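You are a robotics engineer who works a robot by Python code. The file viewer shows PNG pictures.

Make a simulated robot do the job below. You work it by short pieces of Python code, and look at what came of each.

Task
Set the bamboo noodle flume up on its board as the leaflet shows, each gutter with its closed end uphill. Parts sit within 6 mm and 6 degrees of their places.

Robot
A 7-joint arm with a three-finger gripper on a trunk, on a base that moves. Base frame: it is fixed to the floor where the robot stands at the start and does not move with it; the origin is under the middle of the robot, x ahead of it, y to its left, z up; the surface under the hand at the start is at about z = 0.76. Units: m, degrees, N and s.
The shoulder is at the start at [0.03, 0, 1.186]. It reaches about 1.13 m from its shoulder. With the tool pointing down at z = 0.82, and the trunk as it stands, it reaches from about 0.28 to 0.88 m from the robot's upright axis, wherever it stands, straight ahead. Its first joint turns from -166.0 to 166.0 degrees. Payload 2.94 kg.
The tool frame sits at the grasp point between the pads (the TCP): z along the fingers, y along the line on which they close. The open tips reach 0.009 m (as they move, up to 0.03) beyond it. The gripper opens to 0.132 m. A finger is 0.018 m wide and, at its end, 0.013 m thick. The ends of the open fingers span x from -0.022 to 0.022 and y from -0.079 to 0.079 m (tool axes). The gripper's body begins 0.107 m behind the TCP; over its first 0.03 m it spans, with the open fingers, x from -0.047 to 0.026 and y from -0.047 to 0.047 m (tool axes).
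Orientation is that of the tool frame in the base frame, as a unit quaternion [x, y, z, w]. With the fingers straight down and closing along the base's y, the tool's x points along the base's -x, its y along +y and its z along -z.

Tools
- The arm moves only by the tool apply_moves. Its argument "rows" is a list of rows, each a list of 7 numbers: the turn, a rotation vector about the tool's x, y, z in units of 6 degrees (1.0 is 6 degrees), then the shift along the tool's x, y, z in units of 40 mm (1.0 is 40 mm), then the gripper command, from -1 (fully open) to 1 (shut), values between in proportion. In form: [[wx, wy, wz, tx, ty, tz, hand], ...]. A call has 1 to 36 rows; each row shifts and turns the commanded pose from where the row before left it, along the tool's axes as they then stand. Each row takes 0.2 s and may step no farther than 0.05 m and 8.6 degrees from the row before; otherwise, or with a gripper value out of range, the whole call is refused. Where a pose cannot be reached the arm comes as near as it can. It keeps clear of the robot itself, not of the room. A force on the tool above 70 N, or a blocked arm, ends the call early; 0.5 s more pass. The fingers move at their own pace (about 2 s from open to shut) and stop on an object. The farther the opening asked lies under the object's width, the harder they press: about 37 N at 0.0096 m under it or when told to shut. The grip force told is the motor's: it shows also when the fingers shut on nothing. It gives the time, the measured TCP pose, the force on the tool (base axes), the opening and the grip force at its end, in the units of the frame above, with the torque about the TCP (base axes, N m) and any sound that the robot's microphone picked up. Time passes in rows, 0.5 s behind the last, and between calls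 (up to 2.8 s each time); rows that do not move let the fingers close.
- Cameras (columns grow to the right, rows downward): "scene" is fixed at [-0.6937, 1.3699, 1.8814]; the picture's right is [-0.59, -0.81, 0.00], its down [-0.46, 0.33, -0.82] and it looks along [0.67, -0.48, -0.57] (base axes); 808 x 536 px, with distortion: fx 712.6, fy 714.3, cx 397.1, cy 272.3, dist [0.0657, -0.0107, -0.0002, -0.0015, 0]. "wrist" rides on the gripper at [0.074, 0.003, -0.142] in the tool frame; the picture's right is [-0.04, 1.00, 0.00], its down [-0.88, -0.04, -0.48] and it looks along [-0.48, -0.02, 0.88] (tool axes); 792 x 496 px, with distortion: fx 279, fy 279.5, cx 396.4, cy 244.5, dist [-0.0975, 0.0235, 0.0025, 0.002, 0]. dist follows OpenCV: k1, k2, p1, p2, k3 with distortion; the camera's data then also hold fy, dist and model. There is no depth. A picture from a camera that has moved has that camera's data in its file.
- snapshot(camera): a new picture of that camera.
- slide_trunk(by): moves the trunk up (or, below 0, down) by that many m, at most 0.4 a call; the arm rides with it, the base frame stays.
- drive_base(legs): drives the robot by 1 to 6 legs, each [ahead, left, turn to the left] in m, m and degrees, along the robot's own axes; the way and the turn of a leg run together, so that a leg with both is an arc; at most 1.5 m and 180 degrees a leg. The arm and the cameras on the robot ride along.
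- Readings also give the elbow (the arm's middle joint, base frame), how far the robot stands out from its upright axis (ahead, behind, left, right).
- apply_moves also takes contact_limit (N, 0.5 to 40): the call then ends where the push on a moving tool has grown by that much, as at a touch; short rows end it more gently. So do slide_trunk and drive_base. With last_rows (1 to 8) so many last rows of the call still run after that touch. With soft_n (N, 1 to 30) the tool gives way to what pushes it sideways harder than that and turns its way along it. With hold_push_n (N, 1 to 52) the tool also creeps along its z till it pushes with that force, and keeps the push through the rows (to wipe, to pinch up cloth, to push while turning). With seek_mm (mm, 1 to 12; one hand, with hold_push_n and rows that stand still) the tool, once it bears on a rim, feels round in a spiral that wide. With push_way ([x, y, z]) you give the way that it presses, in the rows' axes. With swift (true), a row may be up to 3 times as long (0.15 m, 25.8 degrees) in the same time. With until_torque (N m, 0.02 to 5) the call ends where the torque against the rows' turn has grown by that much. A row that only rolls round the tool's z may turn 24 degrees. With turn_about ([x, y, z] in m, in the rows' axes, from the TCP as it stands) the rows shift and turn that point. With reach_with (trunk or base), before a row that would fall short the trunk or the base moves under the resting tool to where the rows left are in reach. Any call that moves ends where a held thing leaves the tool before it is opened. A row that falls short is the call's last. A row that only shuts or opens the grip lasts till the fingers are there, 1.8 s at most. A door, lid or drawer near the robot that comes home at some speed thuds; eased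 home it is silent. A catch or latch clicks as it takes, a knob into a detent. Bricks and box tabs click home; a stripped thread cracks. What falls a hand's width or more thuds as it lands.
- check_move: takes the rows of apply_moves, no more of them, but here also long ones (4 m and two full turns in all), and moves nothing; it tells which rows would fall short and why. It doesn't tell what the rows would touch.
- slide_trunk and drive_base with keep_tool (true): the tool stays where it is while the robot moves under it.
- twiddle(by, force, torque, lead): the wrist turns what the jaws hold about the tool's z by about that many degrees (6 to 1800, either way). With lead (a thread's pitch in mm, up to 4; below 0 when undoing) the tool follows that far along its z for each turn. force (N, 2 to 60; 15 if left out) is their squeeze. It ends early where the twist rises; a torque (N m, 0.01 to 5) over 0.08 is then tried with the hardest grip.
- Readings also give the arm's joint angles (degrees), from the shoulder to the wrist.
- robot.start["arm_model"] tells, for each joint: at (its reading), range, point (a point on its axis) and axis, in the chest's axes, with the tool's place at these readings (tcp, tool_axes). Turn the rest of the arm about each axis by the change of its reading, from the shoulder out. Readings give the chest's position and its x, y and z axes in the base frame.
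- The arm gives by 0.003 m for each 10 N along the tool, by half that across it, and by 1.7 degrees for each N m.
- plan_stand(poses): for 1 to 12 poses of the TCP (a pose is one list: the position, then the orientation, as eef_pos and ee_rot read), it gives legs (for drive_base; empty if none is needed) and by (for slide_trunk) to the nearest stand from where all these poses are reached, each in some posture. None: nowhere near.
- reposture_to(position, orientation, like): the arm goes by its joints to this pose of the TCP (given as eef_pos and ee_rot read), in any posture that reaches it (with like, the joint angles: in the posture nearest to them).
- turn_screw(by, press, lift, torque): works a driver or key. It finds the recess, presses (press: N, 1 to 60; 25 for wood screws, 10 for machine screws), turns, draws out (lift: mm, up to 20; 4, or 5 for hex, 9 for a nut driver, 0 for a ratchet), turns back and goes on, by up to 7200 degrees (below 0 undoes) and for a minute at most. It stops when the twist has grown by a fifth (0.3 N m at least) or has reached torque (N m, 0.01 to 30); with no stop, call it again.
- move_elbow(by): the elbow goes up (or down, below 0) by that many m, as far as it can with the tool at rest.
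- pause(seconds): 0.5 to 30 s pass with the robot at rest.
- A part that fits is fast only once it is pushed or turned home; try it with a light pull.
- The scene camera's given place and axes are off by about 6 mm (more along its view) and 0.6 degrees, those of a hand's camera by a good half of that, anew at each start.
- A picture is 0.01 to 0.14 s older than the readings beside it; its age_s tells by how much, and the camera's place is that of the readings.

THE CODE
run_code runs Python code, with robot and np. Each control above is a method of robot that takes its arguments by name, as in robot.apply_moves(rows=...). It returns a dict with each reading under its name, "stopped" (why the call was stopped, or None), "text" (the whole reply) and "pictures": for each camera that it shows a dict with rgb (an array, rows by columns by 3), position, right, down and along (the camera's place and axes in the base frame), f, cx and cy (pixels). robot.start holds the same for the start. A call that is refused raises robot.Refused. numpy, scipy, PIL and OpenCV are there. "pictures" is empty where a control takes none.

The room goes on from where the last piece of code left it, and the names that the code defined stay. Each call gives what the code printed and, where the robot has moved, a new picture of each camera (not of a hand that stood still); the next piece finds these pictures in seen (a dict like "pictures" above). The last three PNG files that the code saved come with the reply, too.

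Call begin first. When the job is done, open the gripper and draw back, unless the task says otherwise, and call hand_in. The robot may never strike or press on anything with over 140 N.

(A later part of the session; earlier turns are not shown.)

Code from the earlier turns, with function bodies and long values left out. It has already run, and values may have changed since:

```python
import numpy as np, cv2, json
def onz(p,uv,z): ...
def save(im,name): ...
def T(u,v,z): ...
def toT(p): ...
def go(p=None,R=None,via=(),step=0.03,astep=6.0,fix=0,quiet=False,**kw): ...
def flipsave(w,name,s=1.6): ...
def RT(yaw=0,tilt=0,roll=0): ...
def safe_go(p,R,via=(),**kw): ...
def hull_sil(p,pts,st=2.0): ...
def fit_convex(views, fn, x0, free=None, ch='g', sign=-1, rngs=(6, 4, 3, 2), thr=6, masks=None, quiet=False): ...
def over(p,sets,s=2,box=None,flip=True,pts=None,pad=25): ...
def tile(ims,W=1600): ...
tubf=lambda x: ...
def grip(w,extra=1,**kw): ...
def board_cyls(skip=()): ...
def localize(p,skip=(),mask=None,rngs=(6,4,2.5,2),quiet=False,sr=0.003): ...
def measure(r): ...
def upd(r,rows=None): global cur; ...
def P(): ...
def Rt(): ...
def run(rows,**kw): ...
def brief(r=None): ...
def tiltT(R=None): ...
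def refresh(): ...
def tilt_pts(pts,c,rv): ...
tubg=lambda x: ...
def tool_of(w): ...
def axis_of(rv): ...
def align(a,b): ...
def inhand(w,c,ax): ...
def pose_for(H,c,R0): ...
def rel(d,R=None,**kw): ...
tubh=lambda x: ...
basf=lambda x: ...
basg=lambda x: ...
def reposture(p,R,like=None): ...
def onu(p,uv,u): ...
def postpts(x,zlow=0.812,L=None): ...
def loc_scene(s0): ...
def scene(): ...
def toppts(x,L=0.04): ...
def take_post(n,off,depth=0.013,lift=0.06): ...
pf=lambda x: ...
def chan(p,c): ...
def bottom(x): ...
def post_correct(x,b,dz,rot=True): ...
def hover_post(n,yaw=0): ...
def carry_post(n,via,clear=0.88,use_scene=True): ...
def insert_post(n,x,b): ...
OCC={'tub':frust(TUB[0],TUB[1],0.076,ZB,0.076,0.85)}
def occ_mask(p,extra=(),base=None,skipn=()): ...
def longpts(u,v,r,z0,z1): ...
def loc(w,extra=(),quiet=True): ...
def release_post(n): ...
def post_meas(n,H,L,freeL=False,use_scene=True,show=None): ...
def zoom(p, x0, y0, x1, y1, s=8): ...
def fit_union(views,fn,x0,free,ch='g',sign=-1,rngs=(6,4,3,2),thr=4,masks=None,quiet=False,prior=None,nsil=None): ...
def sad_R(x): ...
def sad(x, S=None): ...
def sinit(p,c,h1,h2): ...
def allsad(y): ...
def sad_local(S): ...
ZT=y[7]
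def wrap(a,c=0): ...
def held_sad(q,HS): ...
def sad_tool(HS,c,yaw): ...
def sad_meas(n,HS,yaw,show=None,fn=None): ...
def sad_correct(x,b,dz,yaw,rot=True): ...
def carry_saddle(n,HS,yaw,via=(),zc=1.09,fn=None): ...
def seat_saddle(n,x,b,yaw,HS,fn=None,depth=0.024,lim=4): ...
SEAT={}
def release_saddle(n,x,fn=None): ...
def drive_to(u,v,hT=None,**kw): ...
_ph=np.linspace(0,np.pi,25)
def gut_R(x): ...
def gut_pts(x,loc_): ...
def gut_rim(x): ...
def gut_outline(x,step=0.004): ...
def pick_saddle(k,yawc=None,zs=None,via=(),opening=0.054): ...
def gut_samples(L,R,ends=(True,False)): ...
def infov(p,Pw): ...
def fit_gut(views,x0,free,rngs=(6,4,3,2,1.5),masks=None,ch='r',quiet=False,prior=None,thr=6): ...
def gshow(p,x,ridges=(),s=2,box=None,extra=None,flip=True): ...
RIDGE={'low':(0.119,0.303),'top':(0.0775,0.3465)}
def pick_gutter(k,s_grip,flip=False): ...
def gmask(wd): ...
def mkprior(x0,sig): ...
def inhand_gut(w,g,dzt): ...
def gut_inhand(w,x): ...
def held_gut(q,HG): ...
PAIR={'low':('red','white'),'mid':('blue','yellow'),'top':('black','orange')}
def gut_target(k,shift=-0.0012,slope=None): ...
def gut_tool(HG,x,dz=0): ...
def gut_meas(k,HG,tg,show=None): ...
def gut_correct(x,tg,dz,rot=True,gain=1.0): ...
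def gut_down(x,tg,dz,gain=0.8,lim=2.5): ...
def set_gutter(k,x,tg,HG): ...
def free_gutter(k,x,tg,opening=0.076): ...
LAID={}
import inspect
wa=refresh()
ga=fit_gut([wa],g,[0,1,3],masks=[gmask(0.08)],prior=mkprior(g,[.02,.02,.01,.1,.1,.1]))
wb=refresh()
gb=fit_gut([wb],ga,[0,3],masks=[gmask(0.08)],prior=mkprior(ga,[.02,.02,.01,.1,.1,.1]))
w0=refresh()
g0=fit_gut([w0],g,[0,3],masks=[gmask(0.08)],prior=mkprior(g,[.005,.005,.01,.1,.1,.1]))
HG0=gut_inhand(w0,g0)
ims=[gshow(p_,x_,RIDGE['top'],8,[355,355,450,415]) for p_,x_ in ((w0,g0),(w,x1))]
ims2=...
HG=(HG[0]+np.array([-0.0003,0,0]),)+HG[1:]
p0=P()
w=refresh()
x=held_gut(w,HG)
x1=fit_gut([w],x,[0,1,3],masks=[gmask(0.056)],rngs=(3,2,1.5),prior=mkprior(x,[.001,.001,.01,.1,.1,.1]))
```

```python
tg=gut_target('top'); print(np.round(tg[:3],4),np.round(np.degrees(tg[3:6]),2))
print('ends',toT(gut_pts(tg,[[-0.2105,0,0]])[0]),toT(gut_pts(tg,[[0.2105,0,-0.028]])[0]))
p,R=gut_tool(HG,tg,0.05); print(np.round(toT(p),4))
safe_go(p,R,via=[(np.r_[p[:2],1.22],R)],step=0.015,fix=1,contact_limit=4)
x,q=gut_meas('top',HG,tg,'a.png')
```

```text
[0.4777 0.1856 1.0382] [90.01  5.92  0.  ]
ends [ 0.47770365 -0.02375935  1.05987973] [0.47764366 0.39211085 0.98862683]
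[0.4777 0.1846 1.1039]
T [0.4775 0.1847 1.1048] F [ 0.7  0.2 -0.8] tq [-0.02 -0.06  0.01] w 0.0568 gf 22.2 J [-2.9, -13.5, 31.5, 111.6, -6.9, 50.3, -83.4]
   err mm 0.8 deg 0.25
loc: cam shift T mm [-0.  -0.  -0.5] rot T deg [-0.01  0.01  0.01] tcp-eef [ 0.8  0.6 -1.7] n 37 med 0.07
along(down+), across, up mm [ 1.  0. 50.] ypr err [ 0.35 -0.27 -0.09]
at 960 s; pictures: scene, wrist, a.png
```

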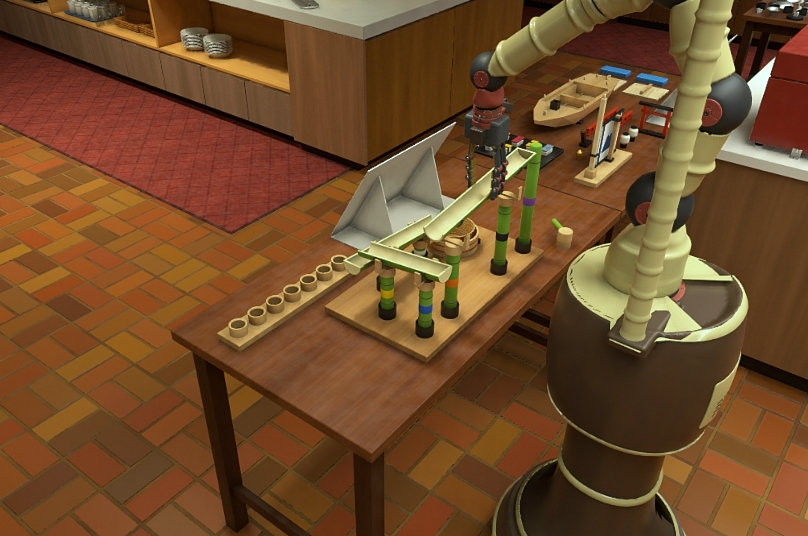

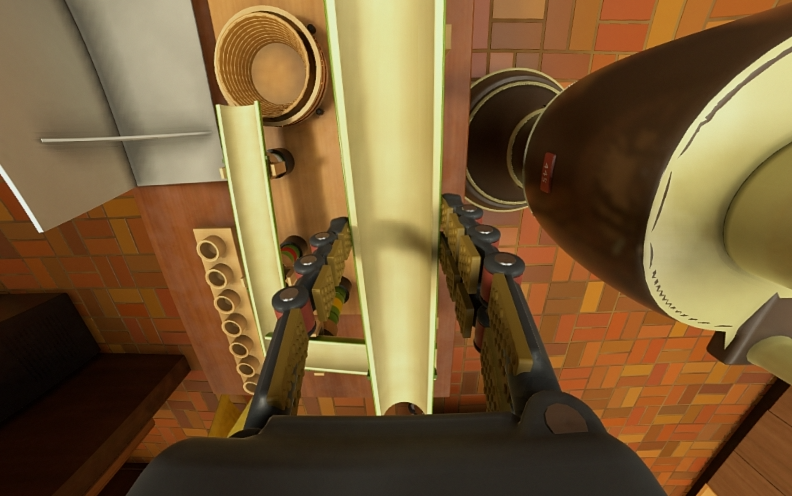

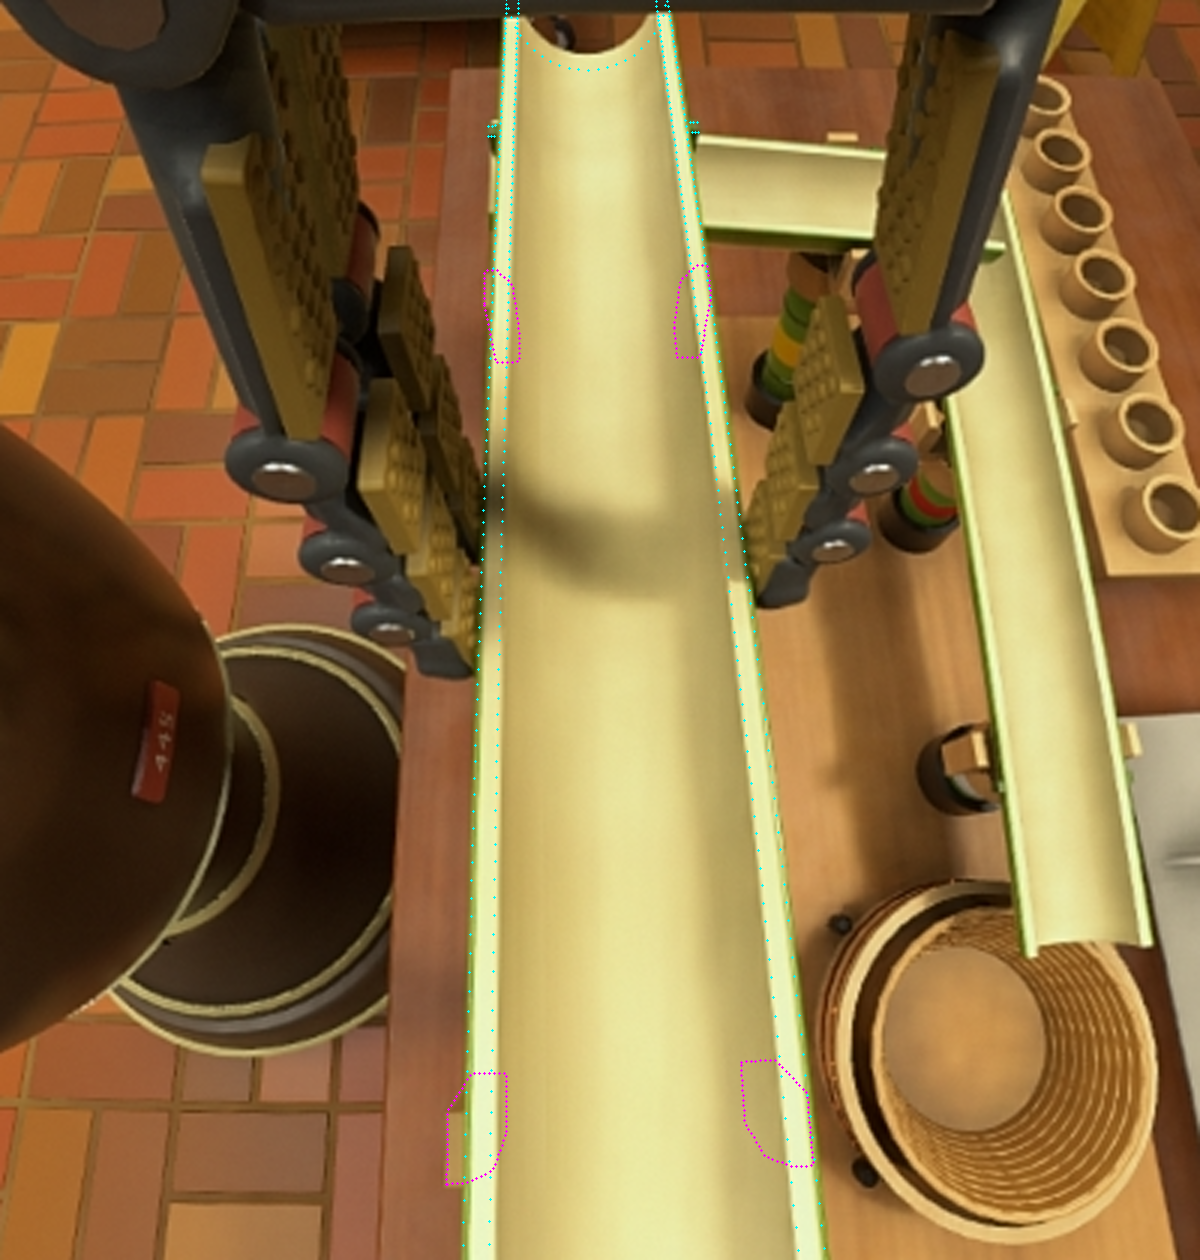

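```python
gut_correct(x,tg,0.036)
x,q=gut_meas('top',HG,tg)
r=gut_down(x,tg,0.018); assert not r['stopped']
x,q=gut_meas('top',HG,tg,'a.png'); brief()
```

```text
loc: cam shift T mm [ 0.1 -2.2 -0.4] rot T deg [-0.03 -0.   -0.01] tcp-eef [0.6 0.8 0.1] n 39 med 0.08
along(down+), across, up mm [ 0.5  0.  36.3] ypr err [-0.27  0.29 -0.13]
loc: cam shift T mm [-1.8 -1.4 -0.5] rot T deg [-0.02  0.03  0.  ] tcp-eef [-1.4  0.9 -0.3] n 39 med 0.05
along(down+), across, up mm [ 0.7  1.  17.4] ypr err [-0.3   0.3  -0.26]
T [0.4778 0.1853 1.072 ] F [ 0.7 -0.1 -1. ] tq [-0.04 -0.01 -0.01] w 0.0568 gf 21.2 J [-3.3, -12.0, 33.7, 112.2, -8.1, 46.0, -81.3]
at 963 s; pictures: scene, wrist, a.png
```

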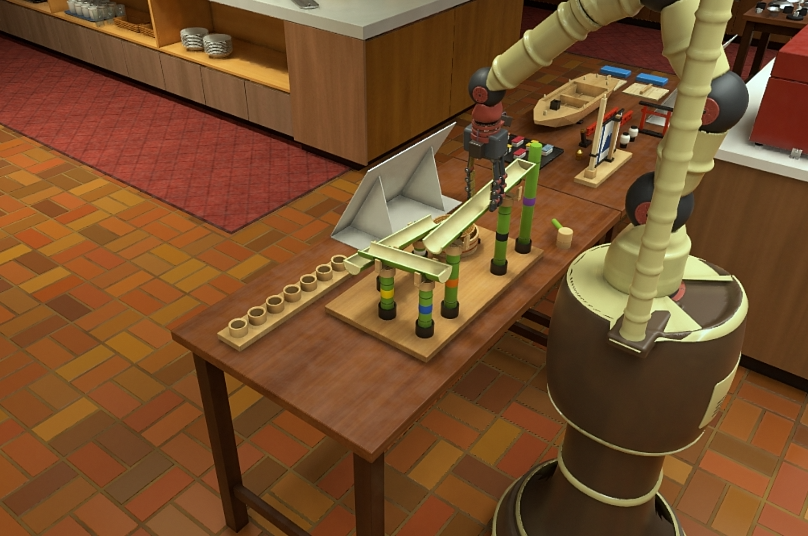

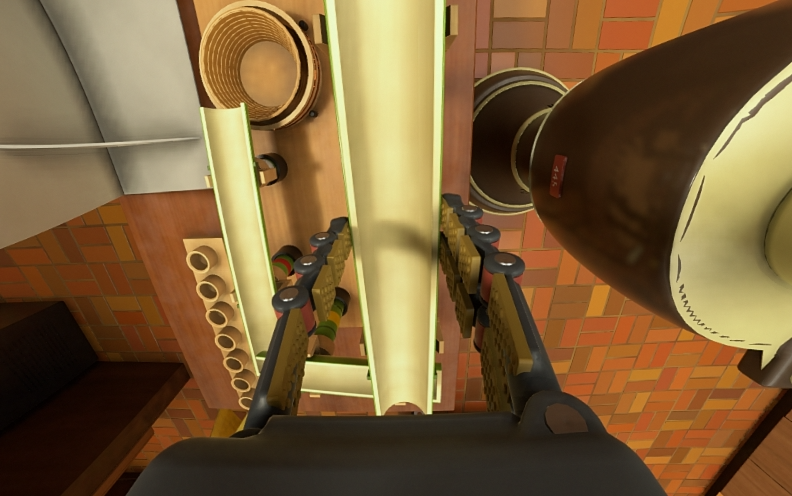

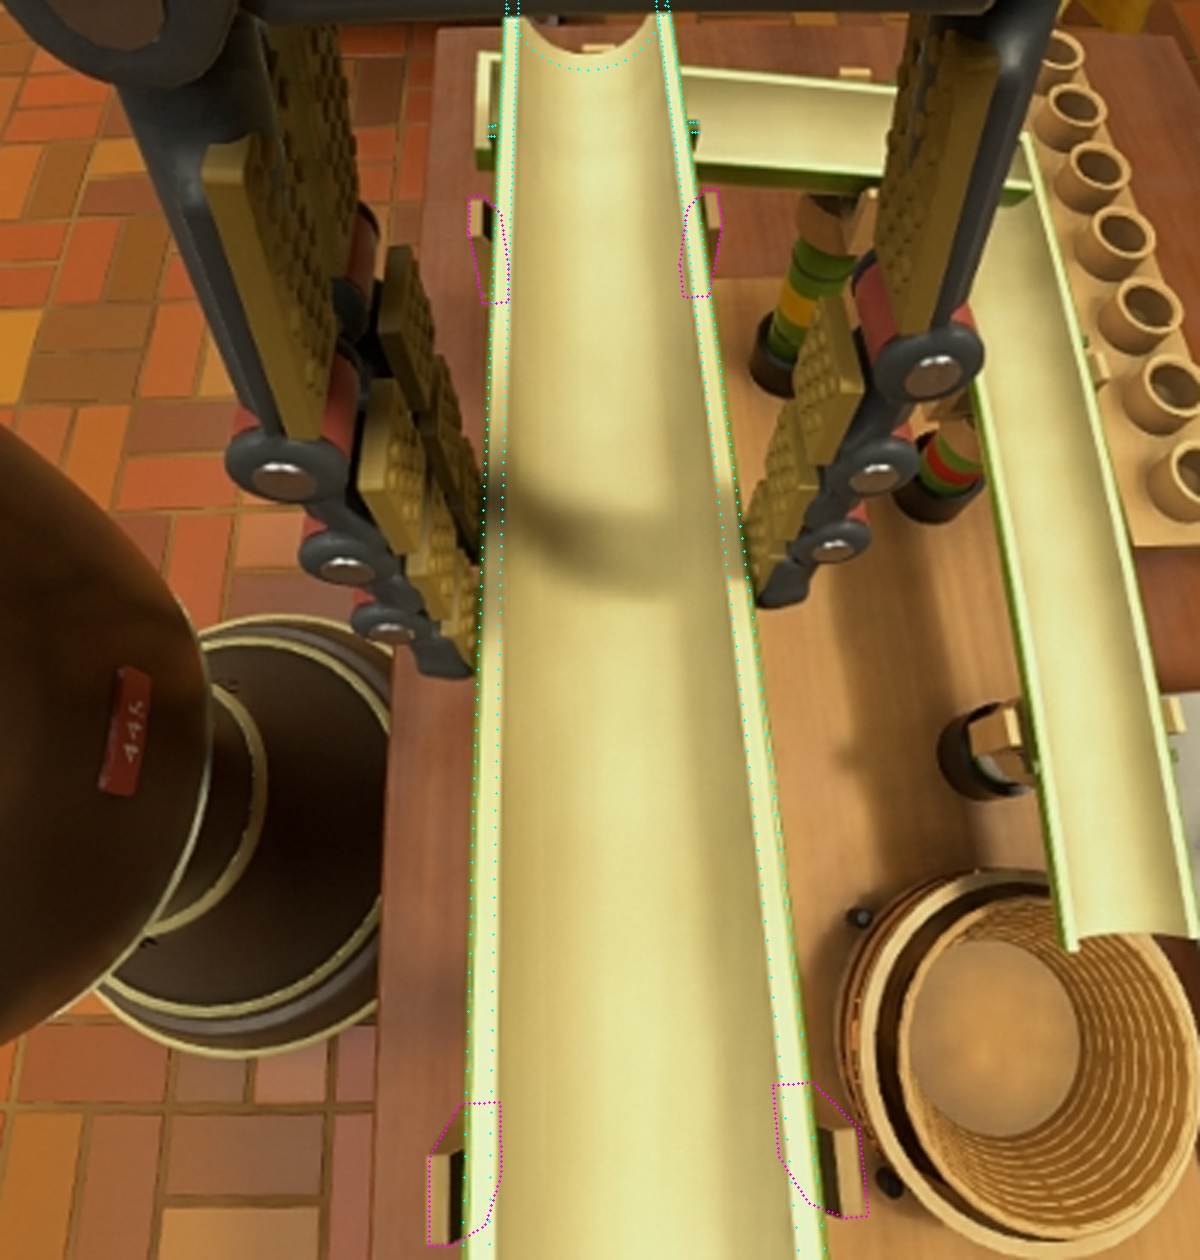

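```python
tg2=tg.copy(); tg2[3:6]=(tg[3:6]+x[3:6])/2
c=T(*x[:3]); dR=gut_R(tg2)*gut_R(x).inv(); d=T(*tg[:3])+[0,0,0.009]-c; d[:2]*=0.7
r=go(c+dR.apply(P()-c)+d,dR*Rt(),step=0.003,contact_limit=2.5); assert not r['stopped']
x,q=gut_meas('top',HG,tg,'b.png')
r,x=set_gutter('top',x,tg,HG)
x,q=gut_meas('top',HG,tg,'a.png')
```

```text
T [0.4787 0.1843 1.0635] F [-0.2 -0.7 -0.4] tq [0.06 0.01 0.02] w 0.0568 gf 22.6 J [-2.8, -11.1, 34.2, 112.0, -7.7, 45.2, -82.0]
   err mm 0.5 deg 0.15
loc: cam shift T mm [-1.7  0.3 -0.3] rot T deg [-0.01  0.02  0.02] tcp-eef [-1.3  1.5 -0.5] n 42 med 0.09
along(down+), across, up mm [-0.2 -0.4  8.8] ypr err [-0.3  -0.16  0.18]
STOPPED stopped in row 11: the force on the tool changed by as much as was asked; the commanded pose now lies on the row's line, as far along as the tool got
T [0.4787 0.1841 1.0546] F [-0.1  0.3 -1.4] tq [-0.1   0.   -0.01] w 0.0568 gf 22.4 J [-3.0, -10.7, 34.8, 112.0, -8.1, 44.1, -81.3]
   err mm 4.1 deg 0.27
loc: cam shift T mm [-1.5 -0.4 -0.3] rot T deg [-0.02  0.03  0.02] tcp-eef [-0.5  0.9  0.1] n 44 med 0.08
along(down+), across, up mm [ 0.2 -0.6  0.7] ypr err [-0.28  0.12  0.2 ]
loc: cam shift T mm [-1.5 -0.4 -0.3] rot T deg [-0.02  0.03  0.01] tcp-eef [-0.5  0.9  0.2] n 42 med 0.08
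along(down+), across, up mm [ 0.2 -0.6  0.8] ypr err [-0.29  0.12  0.2 ]
at 967 s; pictures: scene, wrist, b.png, a.png
```

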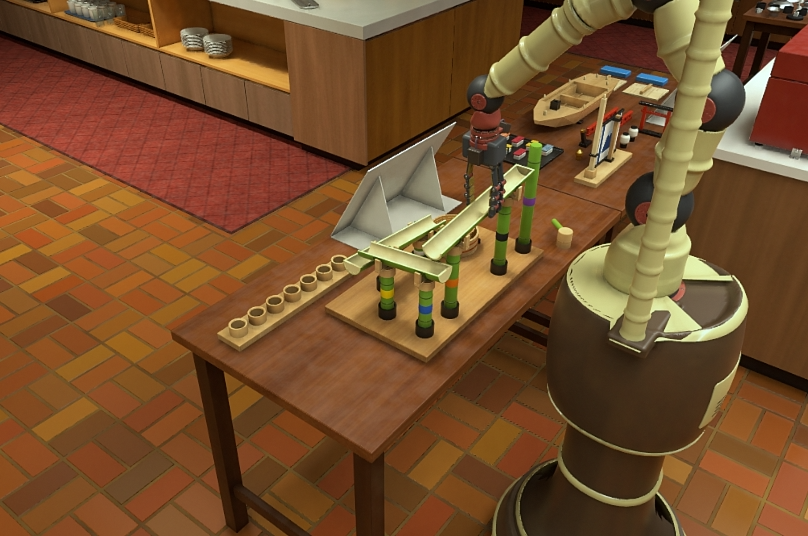

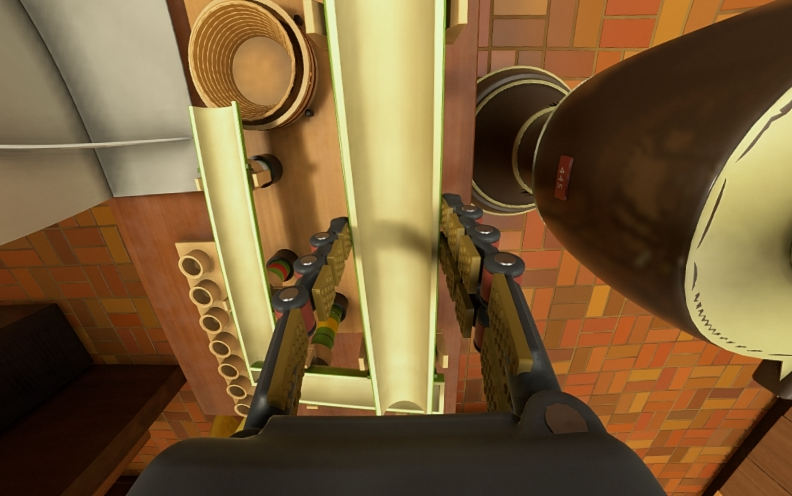

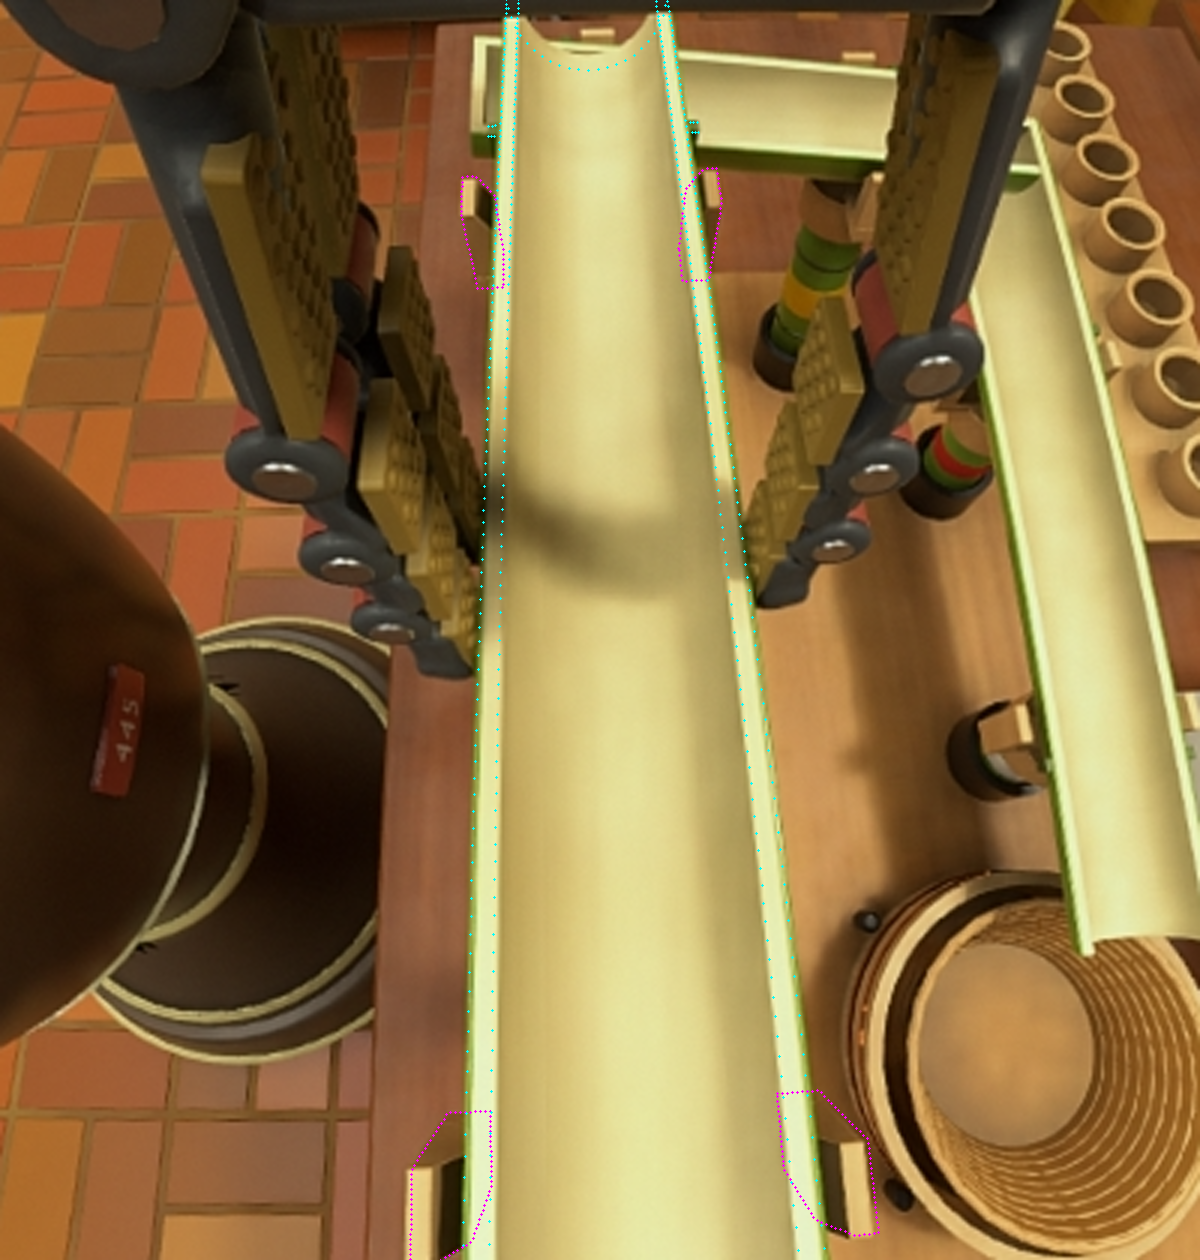

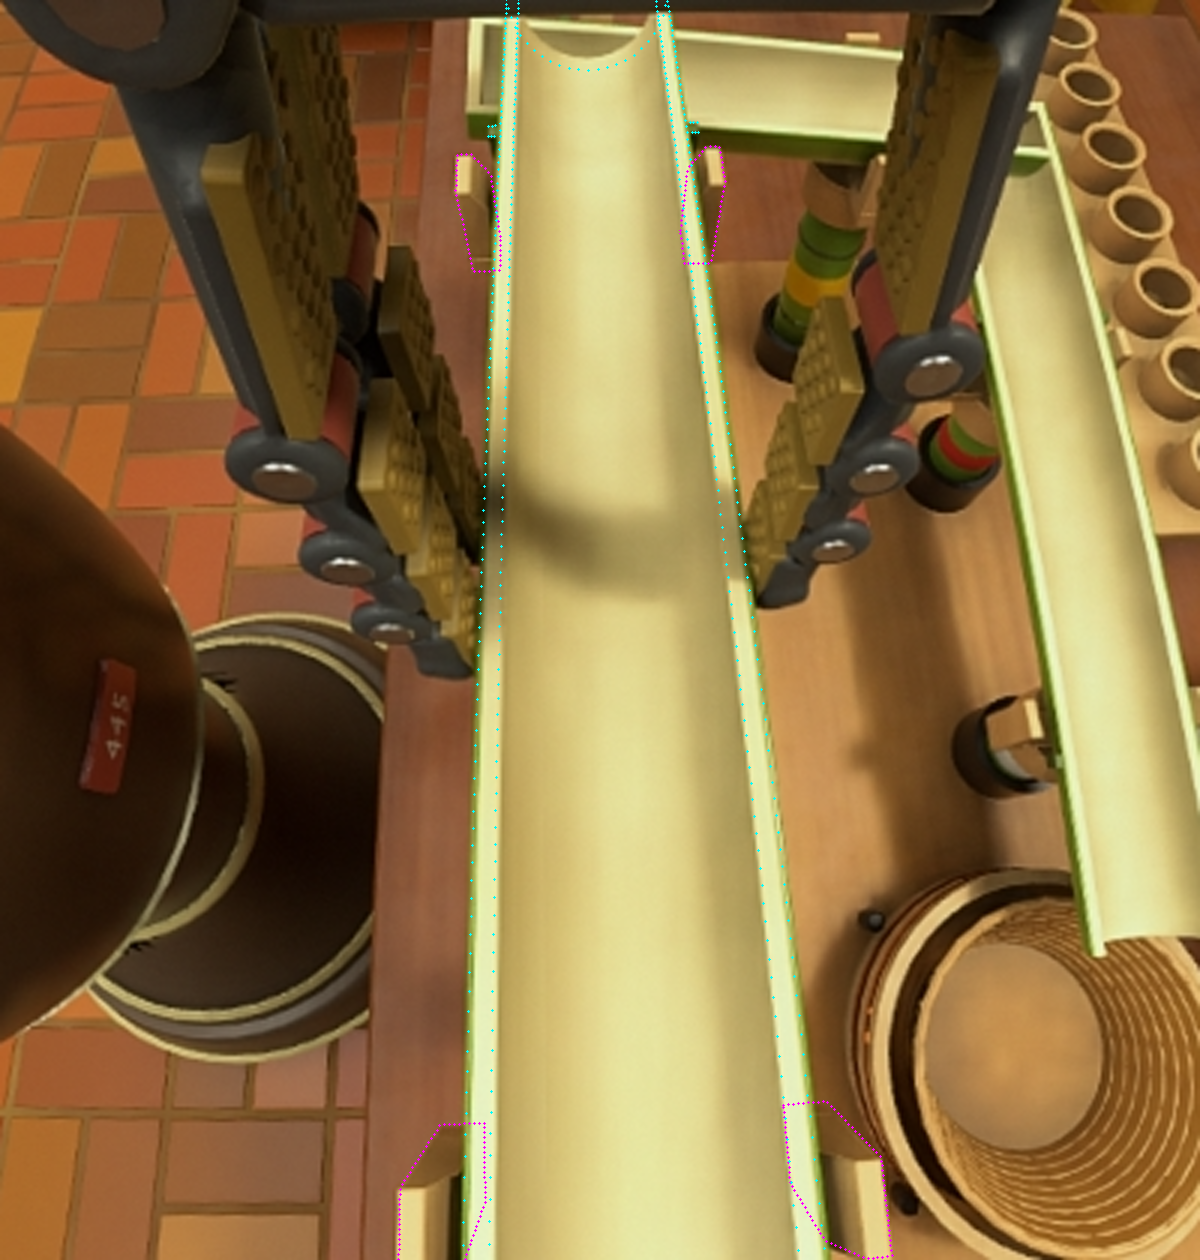

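```python
go(P()+T(-0.0003,0,-0.0008),Rt(),step=0.001)
x,q=gut_meas('top',HG,tg)
grip(0.076,3)
rel([0,0,0.025],step=0.005,quiet=True)
rel([0,0,0.055],step=0.012,quiet=True)
OCC['gtop']=gut_pts(x,[[a,0.031*np.cos(p),-0.031*np.sin(p)] for a in np.linspace(-x[6]/2,x[6]/2,30) for p in _ph[::3]])
q=loc(refresh(),quiet=False); LAID['top']=x.copy()
ex=[p for n in PAIR['top'] for p in sad(SEAT[n])[2:]]
save(gshow(q,x,RIDGE['top'],3,[200,0,600,420],extra=ex),'a.png'); brief()
```

```text
T [0.479  0.1848 1.0542] F [ 0.5 -0.3 -0.1] tq [-0.07 -0.09  0.01] w 0.0568 gf 21.9 J [-3.0, -10.7, 34.9, 112.1, -8.2, 44.0, -81.2]
   err mm 0.4 deg 0.00
loc: cam shift T mm [-1.7 -0.9  0.1] rot T deg [-0.01  0.02 -0.01] tcp-eef [-0.2  0.9 -0.2] n 44 med 0.05
along(down+), across, up mm [ 0.  -0.3  0.2] ypr err [-0.18  0.13  0.13]
loc: cam shift T mm [-0.7  0.7 -0.1] rot T deg [0.02 0.02 0.01] tcp-eef [-0.5  1.7  0.4] n 23 med 0.07
T [0.4776 0.1852 1.133 ] F [0.4 1.7 0.5] tq [-0.01 -0.01  0.02] w 0.0761 gf 0.1 J [-3.3, -14.2, 29.2, 110.6, -7.0, 54.7, -82.8]
at 972 s; pictures: scene, wrist, a.png
```

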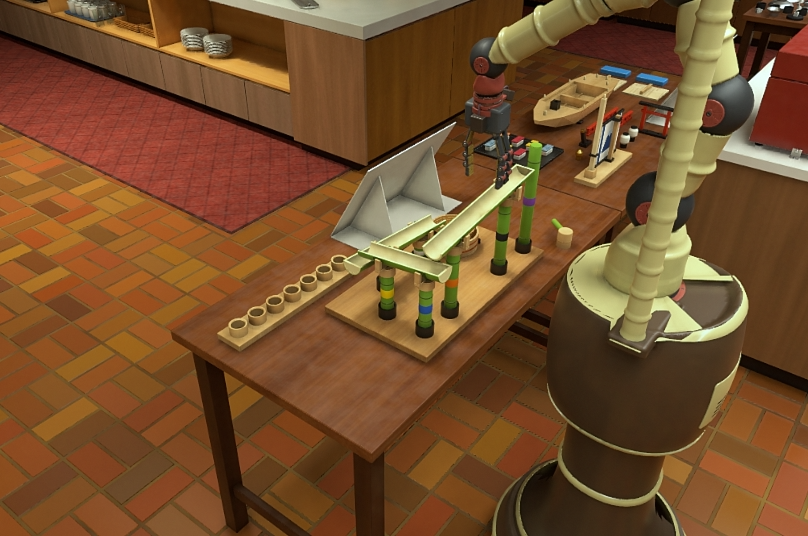

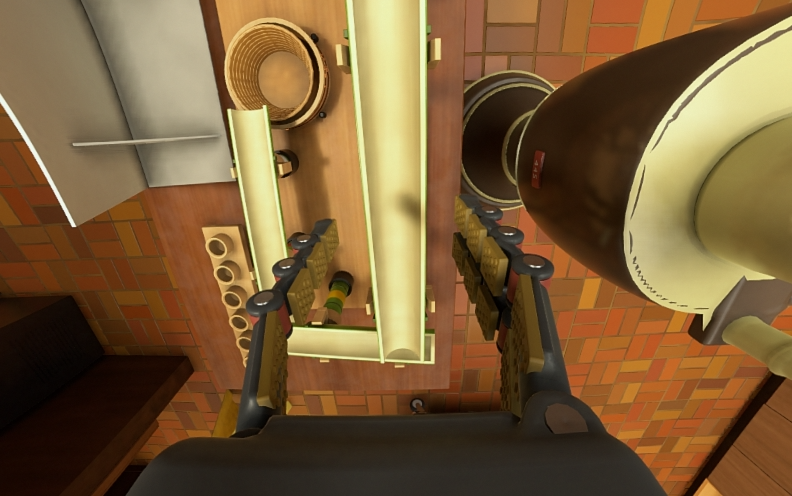

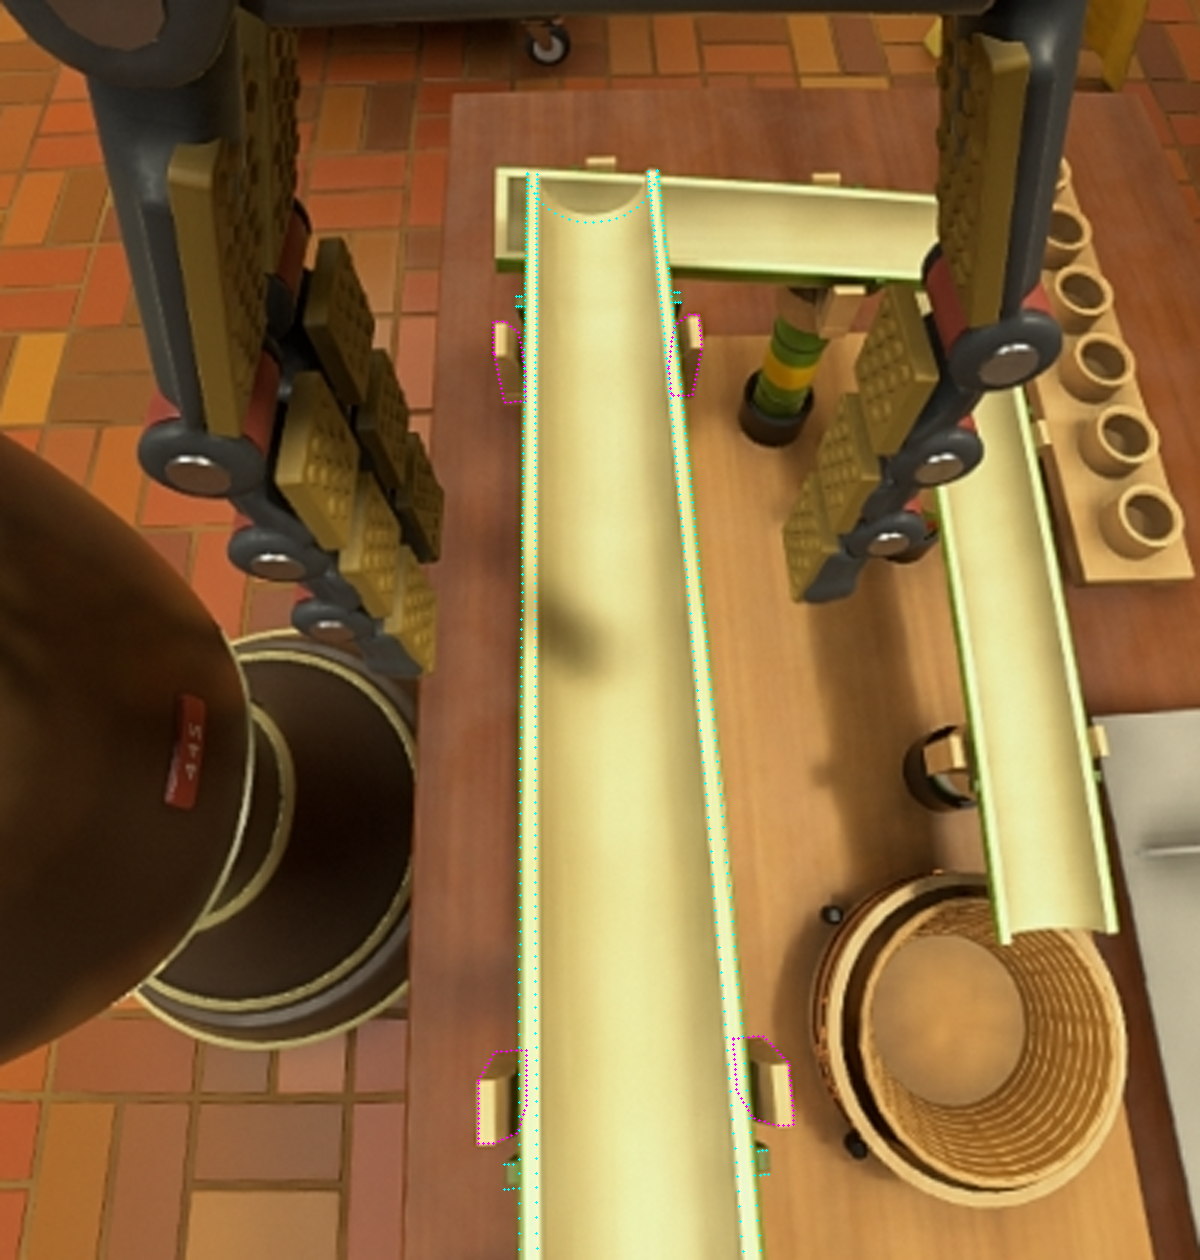

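```python
safe_go(T(0.48,0.18,1.26),RT(0),via=[(P()+[0,0,0.12],Rt())])
drive_to(-0.01,-0.13,0)
grip(0.132,2)
safe_go(T(0.43,-0.23,0.98),RT(0),via=[(T(0.43,-0.23,1.25),RT(0))],fix=1)
s1=refresh(); s1=loc(s1,quiet=False)
flipsave(s1,'a.png')
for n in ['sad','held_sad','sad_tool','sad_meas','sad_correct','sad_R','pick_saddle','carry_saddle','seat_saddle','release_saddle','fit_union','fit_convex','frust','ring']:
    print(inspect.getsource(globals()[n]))
```

```text
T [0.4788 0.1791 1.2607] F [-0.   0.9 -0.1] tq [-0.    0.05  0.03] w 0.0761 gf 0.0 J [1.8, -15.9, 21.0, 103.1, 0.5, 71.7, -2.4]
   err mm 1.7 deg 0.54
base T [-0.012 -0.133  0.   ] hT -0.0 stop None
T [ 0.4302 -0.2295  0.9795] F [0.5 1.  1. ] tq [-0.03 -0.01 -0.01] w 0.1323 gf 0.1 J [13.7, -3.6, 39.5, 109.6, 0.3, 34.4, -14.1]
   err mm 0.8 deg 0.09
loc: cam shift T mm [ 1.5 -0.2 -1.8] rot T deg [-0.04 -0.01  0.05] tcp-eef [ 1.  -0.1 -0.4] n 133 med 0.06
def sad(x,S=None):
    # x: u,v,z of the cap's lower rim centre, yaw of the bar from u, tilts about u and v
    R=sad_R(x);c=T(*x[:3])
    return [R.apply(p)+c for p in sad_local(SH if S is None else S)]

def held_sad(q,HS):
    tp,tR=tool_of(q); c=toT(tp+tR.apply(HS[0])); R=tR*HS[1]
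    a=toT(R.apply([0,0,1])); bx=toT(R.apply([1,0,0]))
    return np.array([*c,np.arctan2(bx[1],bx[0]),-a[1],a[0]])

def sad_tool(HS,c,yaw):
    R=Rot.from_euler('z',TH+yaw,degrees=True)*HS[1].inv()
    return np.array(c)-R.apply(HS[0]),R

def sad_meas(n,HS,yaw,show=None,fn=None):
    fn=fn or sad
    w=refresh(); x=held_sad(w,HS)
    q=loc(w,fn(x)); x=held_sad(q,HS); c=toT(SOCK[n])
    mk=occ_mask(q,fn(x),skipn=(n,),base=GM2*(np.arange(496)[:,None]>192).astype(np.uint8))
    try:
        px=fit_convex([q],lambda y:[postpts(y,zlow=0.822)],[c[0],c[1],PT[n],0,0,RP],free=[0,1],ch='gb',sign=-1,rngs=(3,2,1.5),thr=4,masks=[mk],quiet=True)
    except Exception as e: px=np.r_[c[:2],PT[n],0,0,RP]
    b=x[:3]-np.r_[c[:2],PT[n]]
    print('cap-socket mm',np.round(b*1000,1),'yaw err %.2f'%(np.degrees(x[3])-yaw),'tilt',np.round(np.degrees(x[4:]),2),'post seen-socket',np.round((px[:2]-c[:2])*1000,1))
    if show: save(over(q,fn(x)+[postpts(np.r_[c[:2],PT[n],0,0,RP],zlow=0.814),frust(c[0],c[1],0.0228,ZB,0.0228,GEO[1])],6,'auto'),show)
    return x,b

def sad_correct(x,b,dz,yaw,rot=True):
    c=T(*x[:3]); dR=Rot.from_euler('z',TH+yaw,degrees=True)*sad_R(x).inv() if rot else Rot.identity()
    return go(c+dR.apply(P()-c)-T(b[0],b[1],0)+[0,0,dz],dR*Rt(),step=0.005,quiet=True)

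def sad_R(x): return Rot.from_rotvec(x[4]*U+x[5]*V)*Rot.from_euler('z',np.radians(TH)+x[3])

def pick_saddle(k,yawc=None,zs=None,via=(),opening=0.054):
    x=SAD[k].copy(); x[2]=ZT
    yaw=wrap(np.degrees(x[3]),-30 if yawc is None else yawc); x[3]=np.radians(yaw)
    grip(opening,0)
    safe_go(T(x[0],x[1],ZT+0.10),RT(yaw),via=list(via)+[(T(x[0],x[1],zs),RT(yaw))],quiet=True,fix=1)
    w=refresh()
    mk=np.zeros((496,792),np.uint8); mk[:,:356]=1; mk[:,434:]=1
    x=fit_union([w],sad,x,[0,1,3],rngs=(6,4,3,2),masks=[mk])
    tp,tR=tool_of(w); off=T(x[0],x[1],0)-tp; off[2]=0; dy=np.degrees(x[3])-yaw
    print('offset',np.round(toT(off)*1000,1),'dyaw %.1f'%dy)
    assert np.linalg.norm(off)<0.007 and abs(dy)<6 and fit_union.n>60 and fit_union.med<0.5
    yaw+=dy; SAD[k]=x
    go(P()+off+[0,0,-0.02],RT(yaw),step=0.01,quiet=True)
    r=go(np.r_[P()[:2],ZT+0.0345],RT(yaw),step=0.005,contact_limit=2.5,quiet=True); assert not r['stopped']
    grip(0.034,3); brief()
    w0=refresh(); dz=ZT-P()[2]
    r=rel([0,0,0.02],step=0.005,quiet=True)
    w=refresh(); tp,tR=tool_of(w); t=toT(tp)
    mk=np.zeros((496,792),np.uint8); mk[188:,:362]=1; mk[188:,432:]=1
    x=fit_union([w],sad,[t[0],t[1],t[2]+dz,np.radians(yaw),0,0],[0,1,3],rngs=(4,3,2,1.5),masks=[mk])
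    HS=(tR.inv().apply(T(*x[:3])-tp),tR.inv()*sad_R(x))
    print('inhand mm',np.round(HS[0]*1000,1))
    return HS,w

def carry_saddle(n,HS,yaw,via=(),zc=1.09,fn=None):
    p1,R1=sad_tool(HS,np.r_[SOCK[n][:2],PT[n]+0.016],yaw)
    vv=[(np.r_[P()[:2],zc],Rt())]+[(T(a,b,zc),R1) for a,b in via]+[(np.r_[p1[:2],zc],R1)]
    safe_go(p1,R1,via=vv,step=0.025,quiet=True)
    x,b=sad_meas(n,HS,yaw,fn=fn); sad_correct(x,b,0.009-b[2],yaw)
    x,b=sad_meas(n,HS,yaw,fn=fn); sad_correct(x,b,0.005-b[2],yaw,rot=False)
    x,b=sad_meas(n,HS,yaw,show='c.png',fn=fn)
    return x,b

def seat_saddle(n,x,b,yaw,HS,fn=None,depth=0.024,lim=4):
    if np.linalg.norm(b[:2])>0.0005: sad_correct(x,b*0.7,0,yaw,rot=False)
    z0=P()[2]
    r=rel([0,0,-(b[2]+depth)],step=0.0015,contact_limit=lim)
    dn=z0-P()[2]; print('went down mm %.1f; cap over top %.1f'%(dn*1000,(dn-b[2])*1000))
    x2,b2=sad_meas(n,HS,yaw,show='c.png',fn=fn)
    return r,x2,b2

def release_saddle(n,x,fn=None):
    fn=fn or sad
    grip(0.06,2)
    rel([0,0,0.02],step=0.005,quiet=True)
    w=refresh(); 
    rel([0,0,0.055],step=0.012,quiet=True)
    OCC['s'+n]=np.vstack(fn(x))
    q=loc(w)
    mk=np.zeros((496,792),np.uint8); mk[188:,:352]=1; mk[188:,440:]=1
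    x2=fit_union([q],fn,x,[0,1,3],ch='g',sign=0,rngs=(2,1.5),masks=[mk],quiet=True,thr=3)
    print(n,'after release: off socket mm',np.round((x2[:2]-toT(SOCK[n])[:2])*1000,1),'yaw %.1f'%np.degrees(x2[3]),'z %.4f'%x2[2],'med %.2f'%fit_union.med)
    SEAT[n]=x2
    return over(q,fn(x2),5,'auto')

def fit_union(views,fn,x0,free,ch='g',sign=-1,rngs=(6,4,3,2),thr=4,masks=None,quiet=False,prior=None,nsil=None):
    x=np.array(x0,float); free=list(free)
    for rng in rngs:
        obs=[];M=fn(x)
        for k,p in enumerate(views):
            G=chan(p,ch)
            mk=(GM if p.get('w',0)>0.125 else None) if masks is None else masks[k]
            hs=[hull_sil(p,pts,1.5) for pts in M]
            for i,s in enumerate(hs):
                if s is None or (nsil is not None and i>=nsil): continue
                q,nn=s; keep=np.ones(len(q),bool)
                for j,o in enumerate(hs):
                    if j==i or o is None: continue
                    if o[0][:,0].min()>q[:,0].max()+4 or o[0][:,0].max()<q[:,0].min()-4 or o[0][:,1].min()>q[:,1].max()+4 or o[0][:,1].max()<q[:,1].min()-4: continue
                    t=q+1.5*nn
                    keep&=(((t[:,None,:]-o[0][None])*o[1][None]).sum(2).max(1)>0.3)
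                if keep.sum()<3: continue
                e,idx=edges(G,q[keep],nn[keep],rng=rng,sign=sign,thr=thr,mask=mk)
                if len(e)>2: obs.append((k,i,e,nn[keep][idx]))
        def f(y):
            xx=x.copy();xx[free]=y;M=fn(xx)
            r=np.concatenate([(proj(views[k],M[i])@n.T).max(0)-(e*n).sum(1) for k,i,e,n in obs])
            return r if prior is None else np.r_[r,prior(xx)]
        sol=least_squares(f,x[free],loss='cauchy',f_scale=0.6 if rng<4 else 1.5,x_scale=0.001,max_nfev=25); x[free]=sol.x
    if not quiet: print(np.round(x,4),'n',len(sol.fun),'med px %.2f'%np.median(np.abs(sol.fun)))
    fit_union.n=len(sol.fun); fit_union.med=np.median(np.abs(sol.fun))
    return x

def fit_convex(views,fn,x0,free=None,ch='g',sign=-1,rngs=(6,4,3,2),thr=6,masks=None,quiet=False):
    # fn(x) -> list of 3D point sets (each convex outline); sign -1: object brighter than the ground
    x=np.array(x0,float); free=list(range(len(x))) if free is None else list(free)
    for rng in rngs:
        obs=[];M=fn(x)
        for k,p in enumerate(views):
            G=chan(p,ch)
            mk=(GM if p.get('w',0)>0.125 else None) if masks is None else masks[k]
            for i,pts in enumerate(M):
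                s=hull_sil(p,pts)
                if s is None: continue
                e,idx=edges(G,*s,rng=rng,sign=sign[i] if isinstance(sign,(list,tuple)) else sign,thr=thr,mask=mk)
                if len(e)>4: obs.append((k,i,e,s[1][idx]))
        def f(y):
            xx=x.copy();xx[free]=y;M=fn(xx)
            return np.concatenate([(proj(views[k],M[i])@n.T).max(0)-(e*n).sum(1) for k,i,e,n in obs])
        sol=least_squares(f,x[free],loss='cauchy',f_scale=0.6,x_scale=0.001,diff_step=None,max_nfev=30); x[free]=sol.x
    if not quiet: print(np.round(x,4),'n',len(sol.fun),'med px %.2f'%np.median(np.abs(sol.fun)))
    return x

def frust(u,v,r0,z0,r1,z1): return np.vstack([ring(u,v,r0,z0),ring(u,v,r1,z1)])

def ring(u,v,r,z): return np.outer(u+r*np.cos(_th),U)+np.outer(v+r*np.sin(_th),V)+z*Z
at 985 s; pictures: scene, wrist, a.png
```

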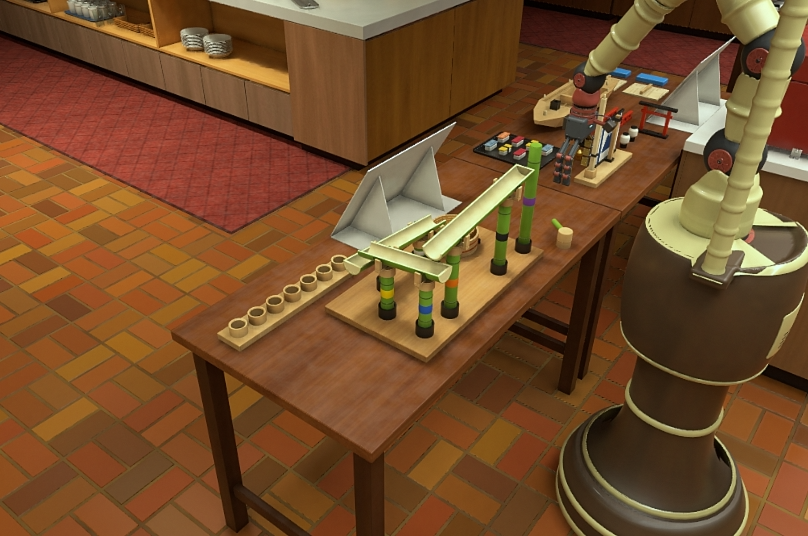

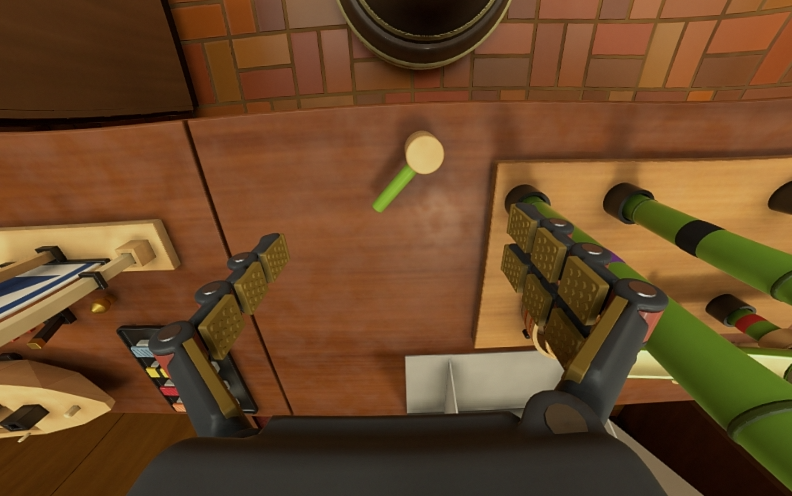

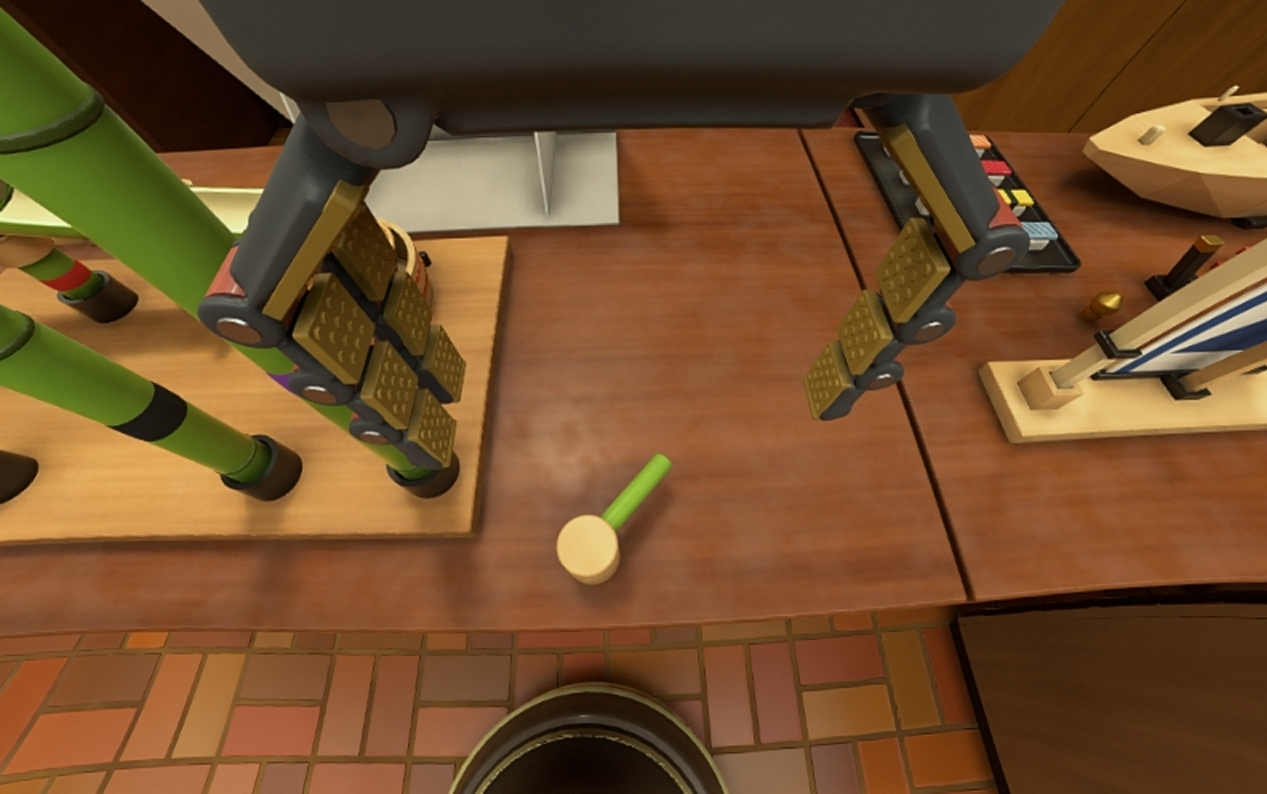

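```python
safe_go(T(0.41,-0.33,0.90),RT(0),fix=1)
s2=loc(refresh(),quiet=False)
safe_go(T(0.41,-0.21,0.89),RT(-30),fix=1)
s3=loc(refresh(),quiet=False)
def spo_local(S):
    r,h,rt,zt,Lt,sl=S
    th=np.linspace(0,2*np.pi,48,endpoint=False)
    cap=np.vstack([np.c_[r*np.cos(th),r*np.sin(th),np.full(48,z)] for z in (0,h)])
    d=np.array([np.cos(sl),0,-np.sin(sl)]); n=np.array([np.sin(sl),0,np.cos(sl)]); t2=th[::2]
    tube=np.vstack([np.array([0,0,zt])+a*d+rt*(np.outer(np.cos(t2),n)+np.outer(np.sin(t2),[0,1,0])) for a in (r*0.8,Lt)])
    return [cap,tube]
def spo_full(y):
    R=sad_R(y[:6]);c=T(*y[:3])
    return [R.apply(p)+c for p in spo_local(y[6:])]
c=toT(onz(s1,(424,152),ZT+0.04)); e=toT(onz(s1,(378,208),ZT+0.03)); print(c,e,ZT)
y=np.r_[c[0],c[1],ZT,np.arctan2(e[1]-c[1],e[0]-c[0]),0,0,0.021,0.04,0.007,0.03,np.linalg.norm((e-c)[:2]),0]
save(tile([over(p,spo_full(y),5,'auto',pad=30) for p in (s1,s2,s3)]),'a.png')
```

```text
T [ 0.4106 -0.3302  0.8994] F [-0.3 -0.1 -0.6] tq [ 0.01 -0.03 -0.02] w 0.1323 gf 0.1 J [27.0, 5.2, 44.1, 104.7, 0.1, 25.5, -27.7]
   err mm 0.9 deg 0.29
loc: cam shift T mm [-0.3 -0.2  0. ] rot T deg [-0.02  0.   -0.02] tcp-eef [0.8 0.9 2. ] n 121 med 0.06
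T [ 0.41   -0.2102  0.8902] F [ 0.   0.1 -0.1] tq [-0.02 -0.02 -0.04] w 0.1323 gf 0.0 J [11.6, 1.7, 46.5, 109.9, -0.2, 21.6, 18.4]
   err mm 0.3 deg 0.09
loc: cam shift T mm [ 0.9 -0.6  0. ] rot T deg [-0.04 -0.02  0.05] tcp-eef [ 0.8  0.3 -0.2] n 174 med 0.06
[ 0.40920919 -0.19578652  0.80104011] [ 0.47724706 -0.25252565  0.79104011] 0.7610401050744542
at 989 s; pictures: scene, wrist, a.png
```

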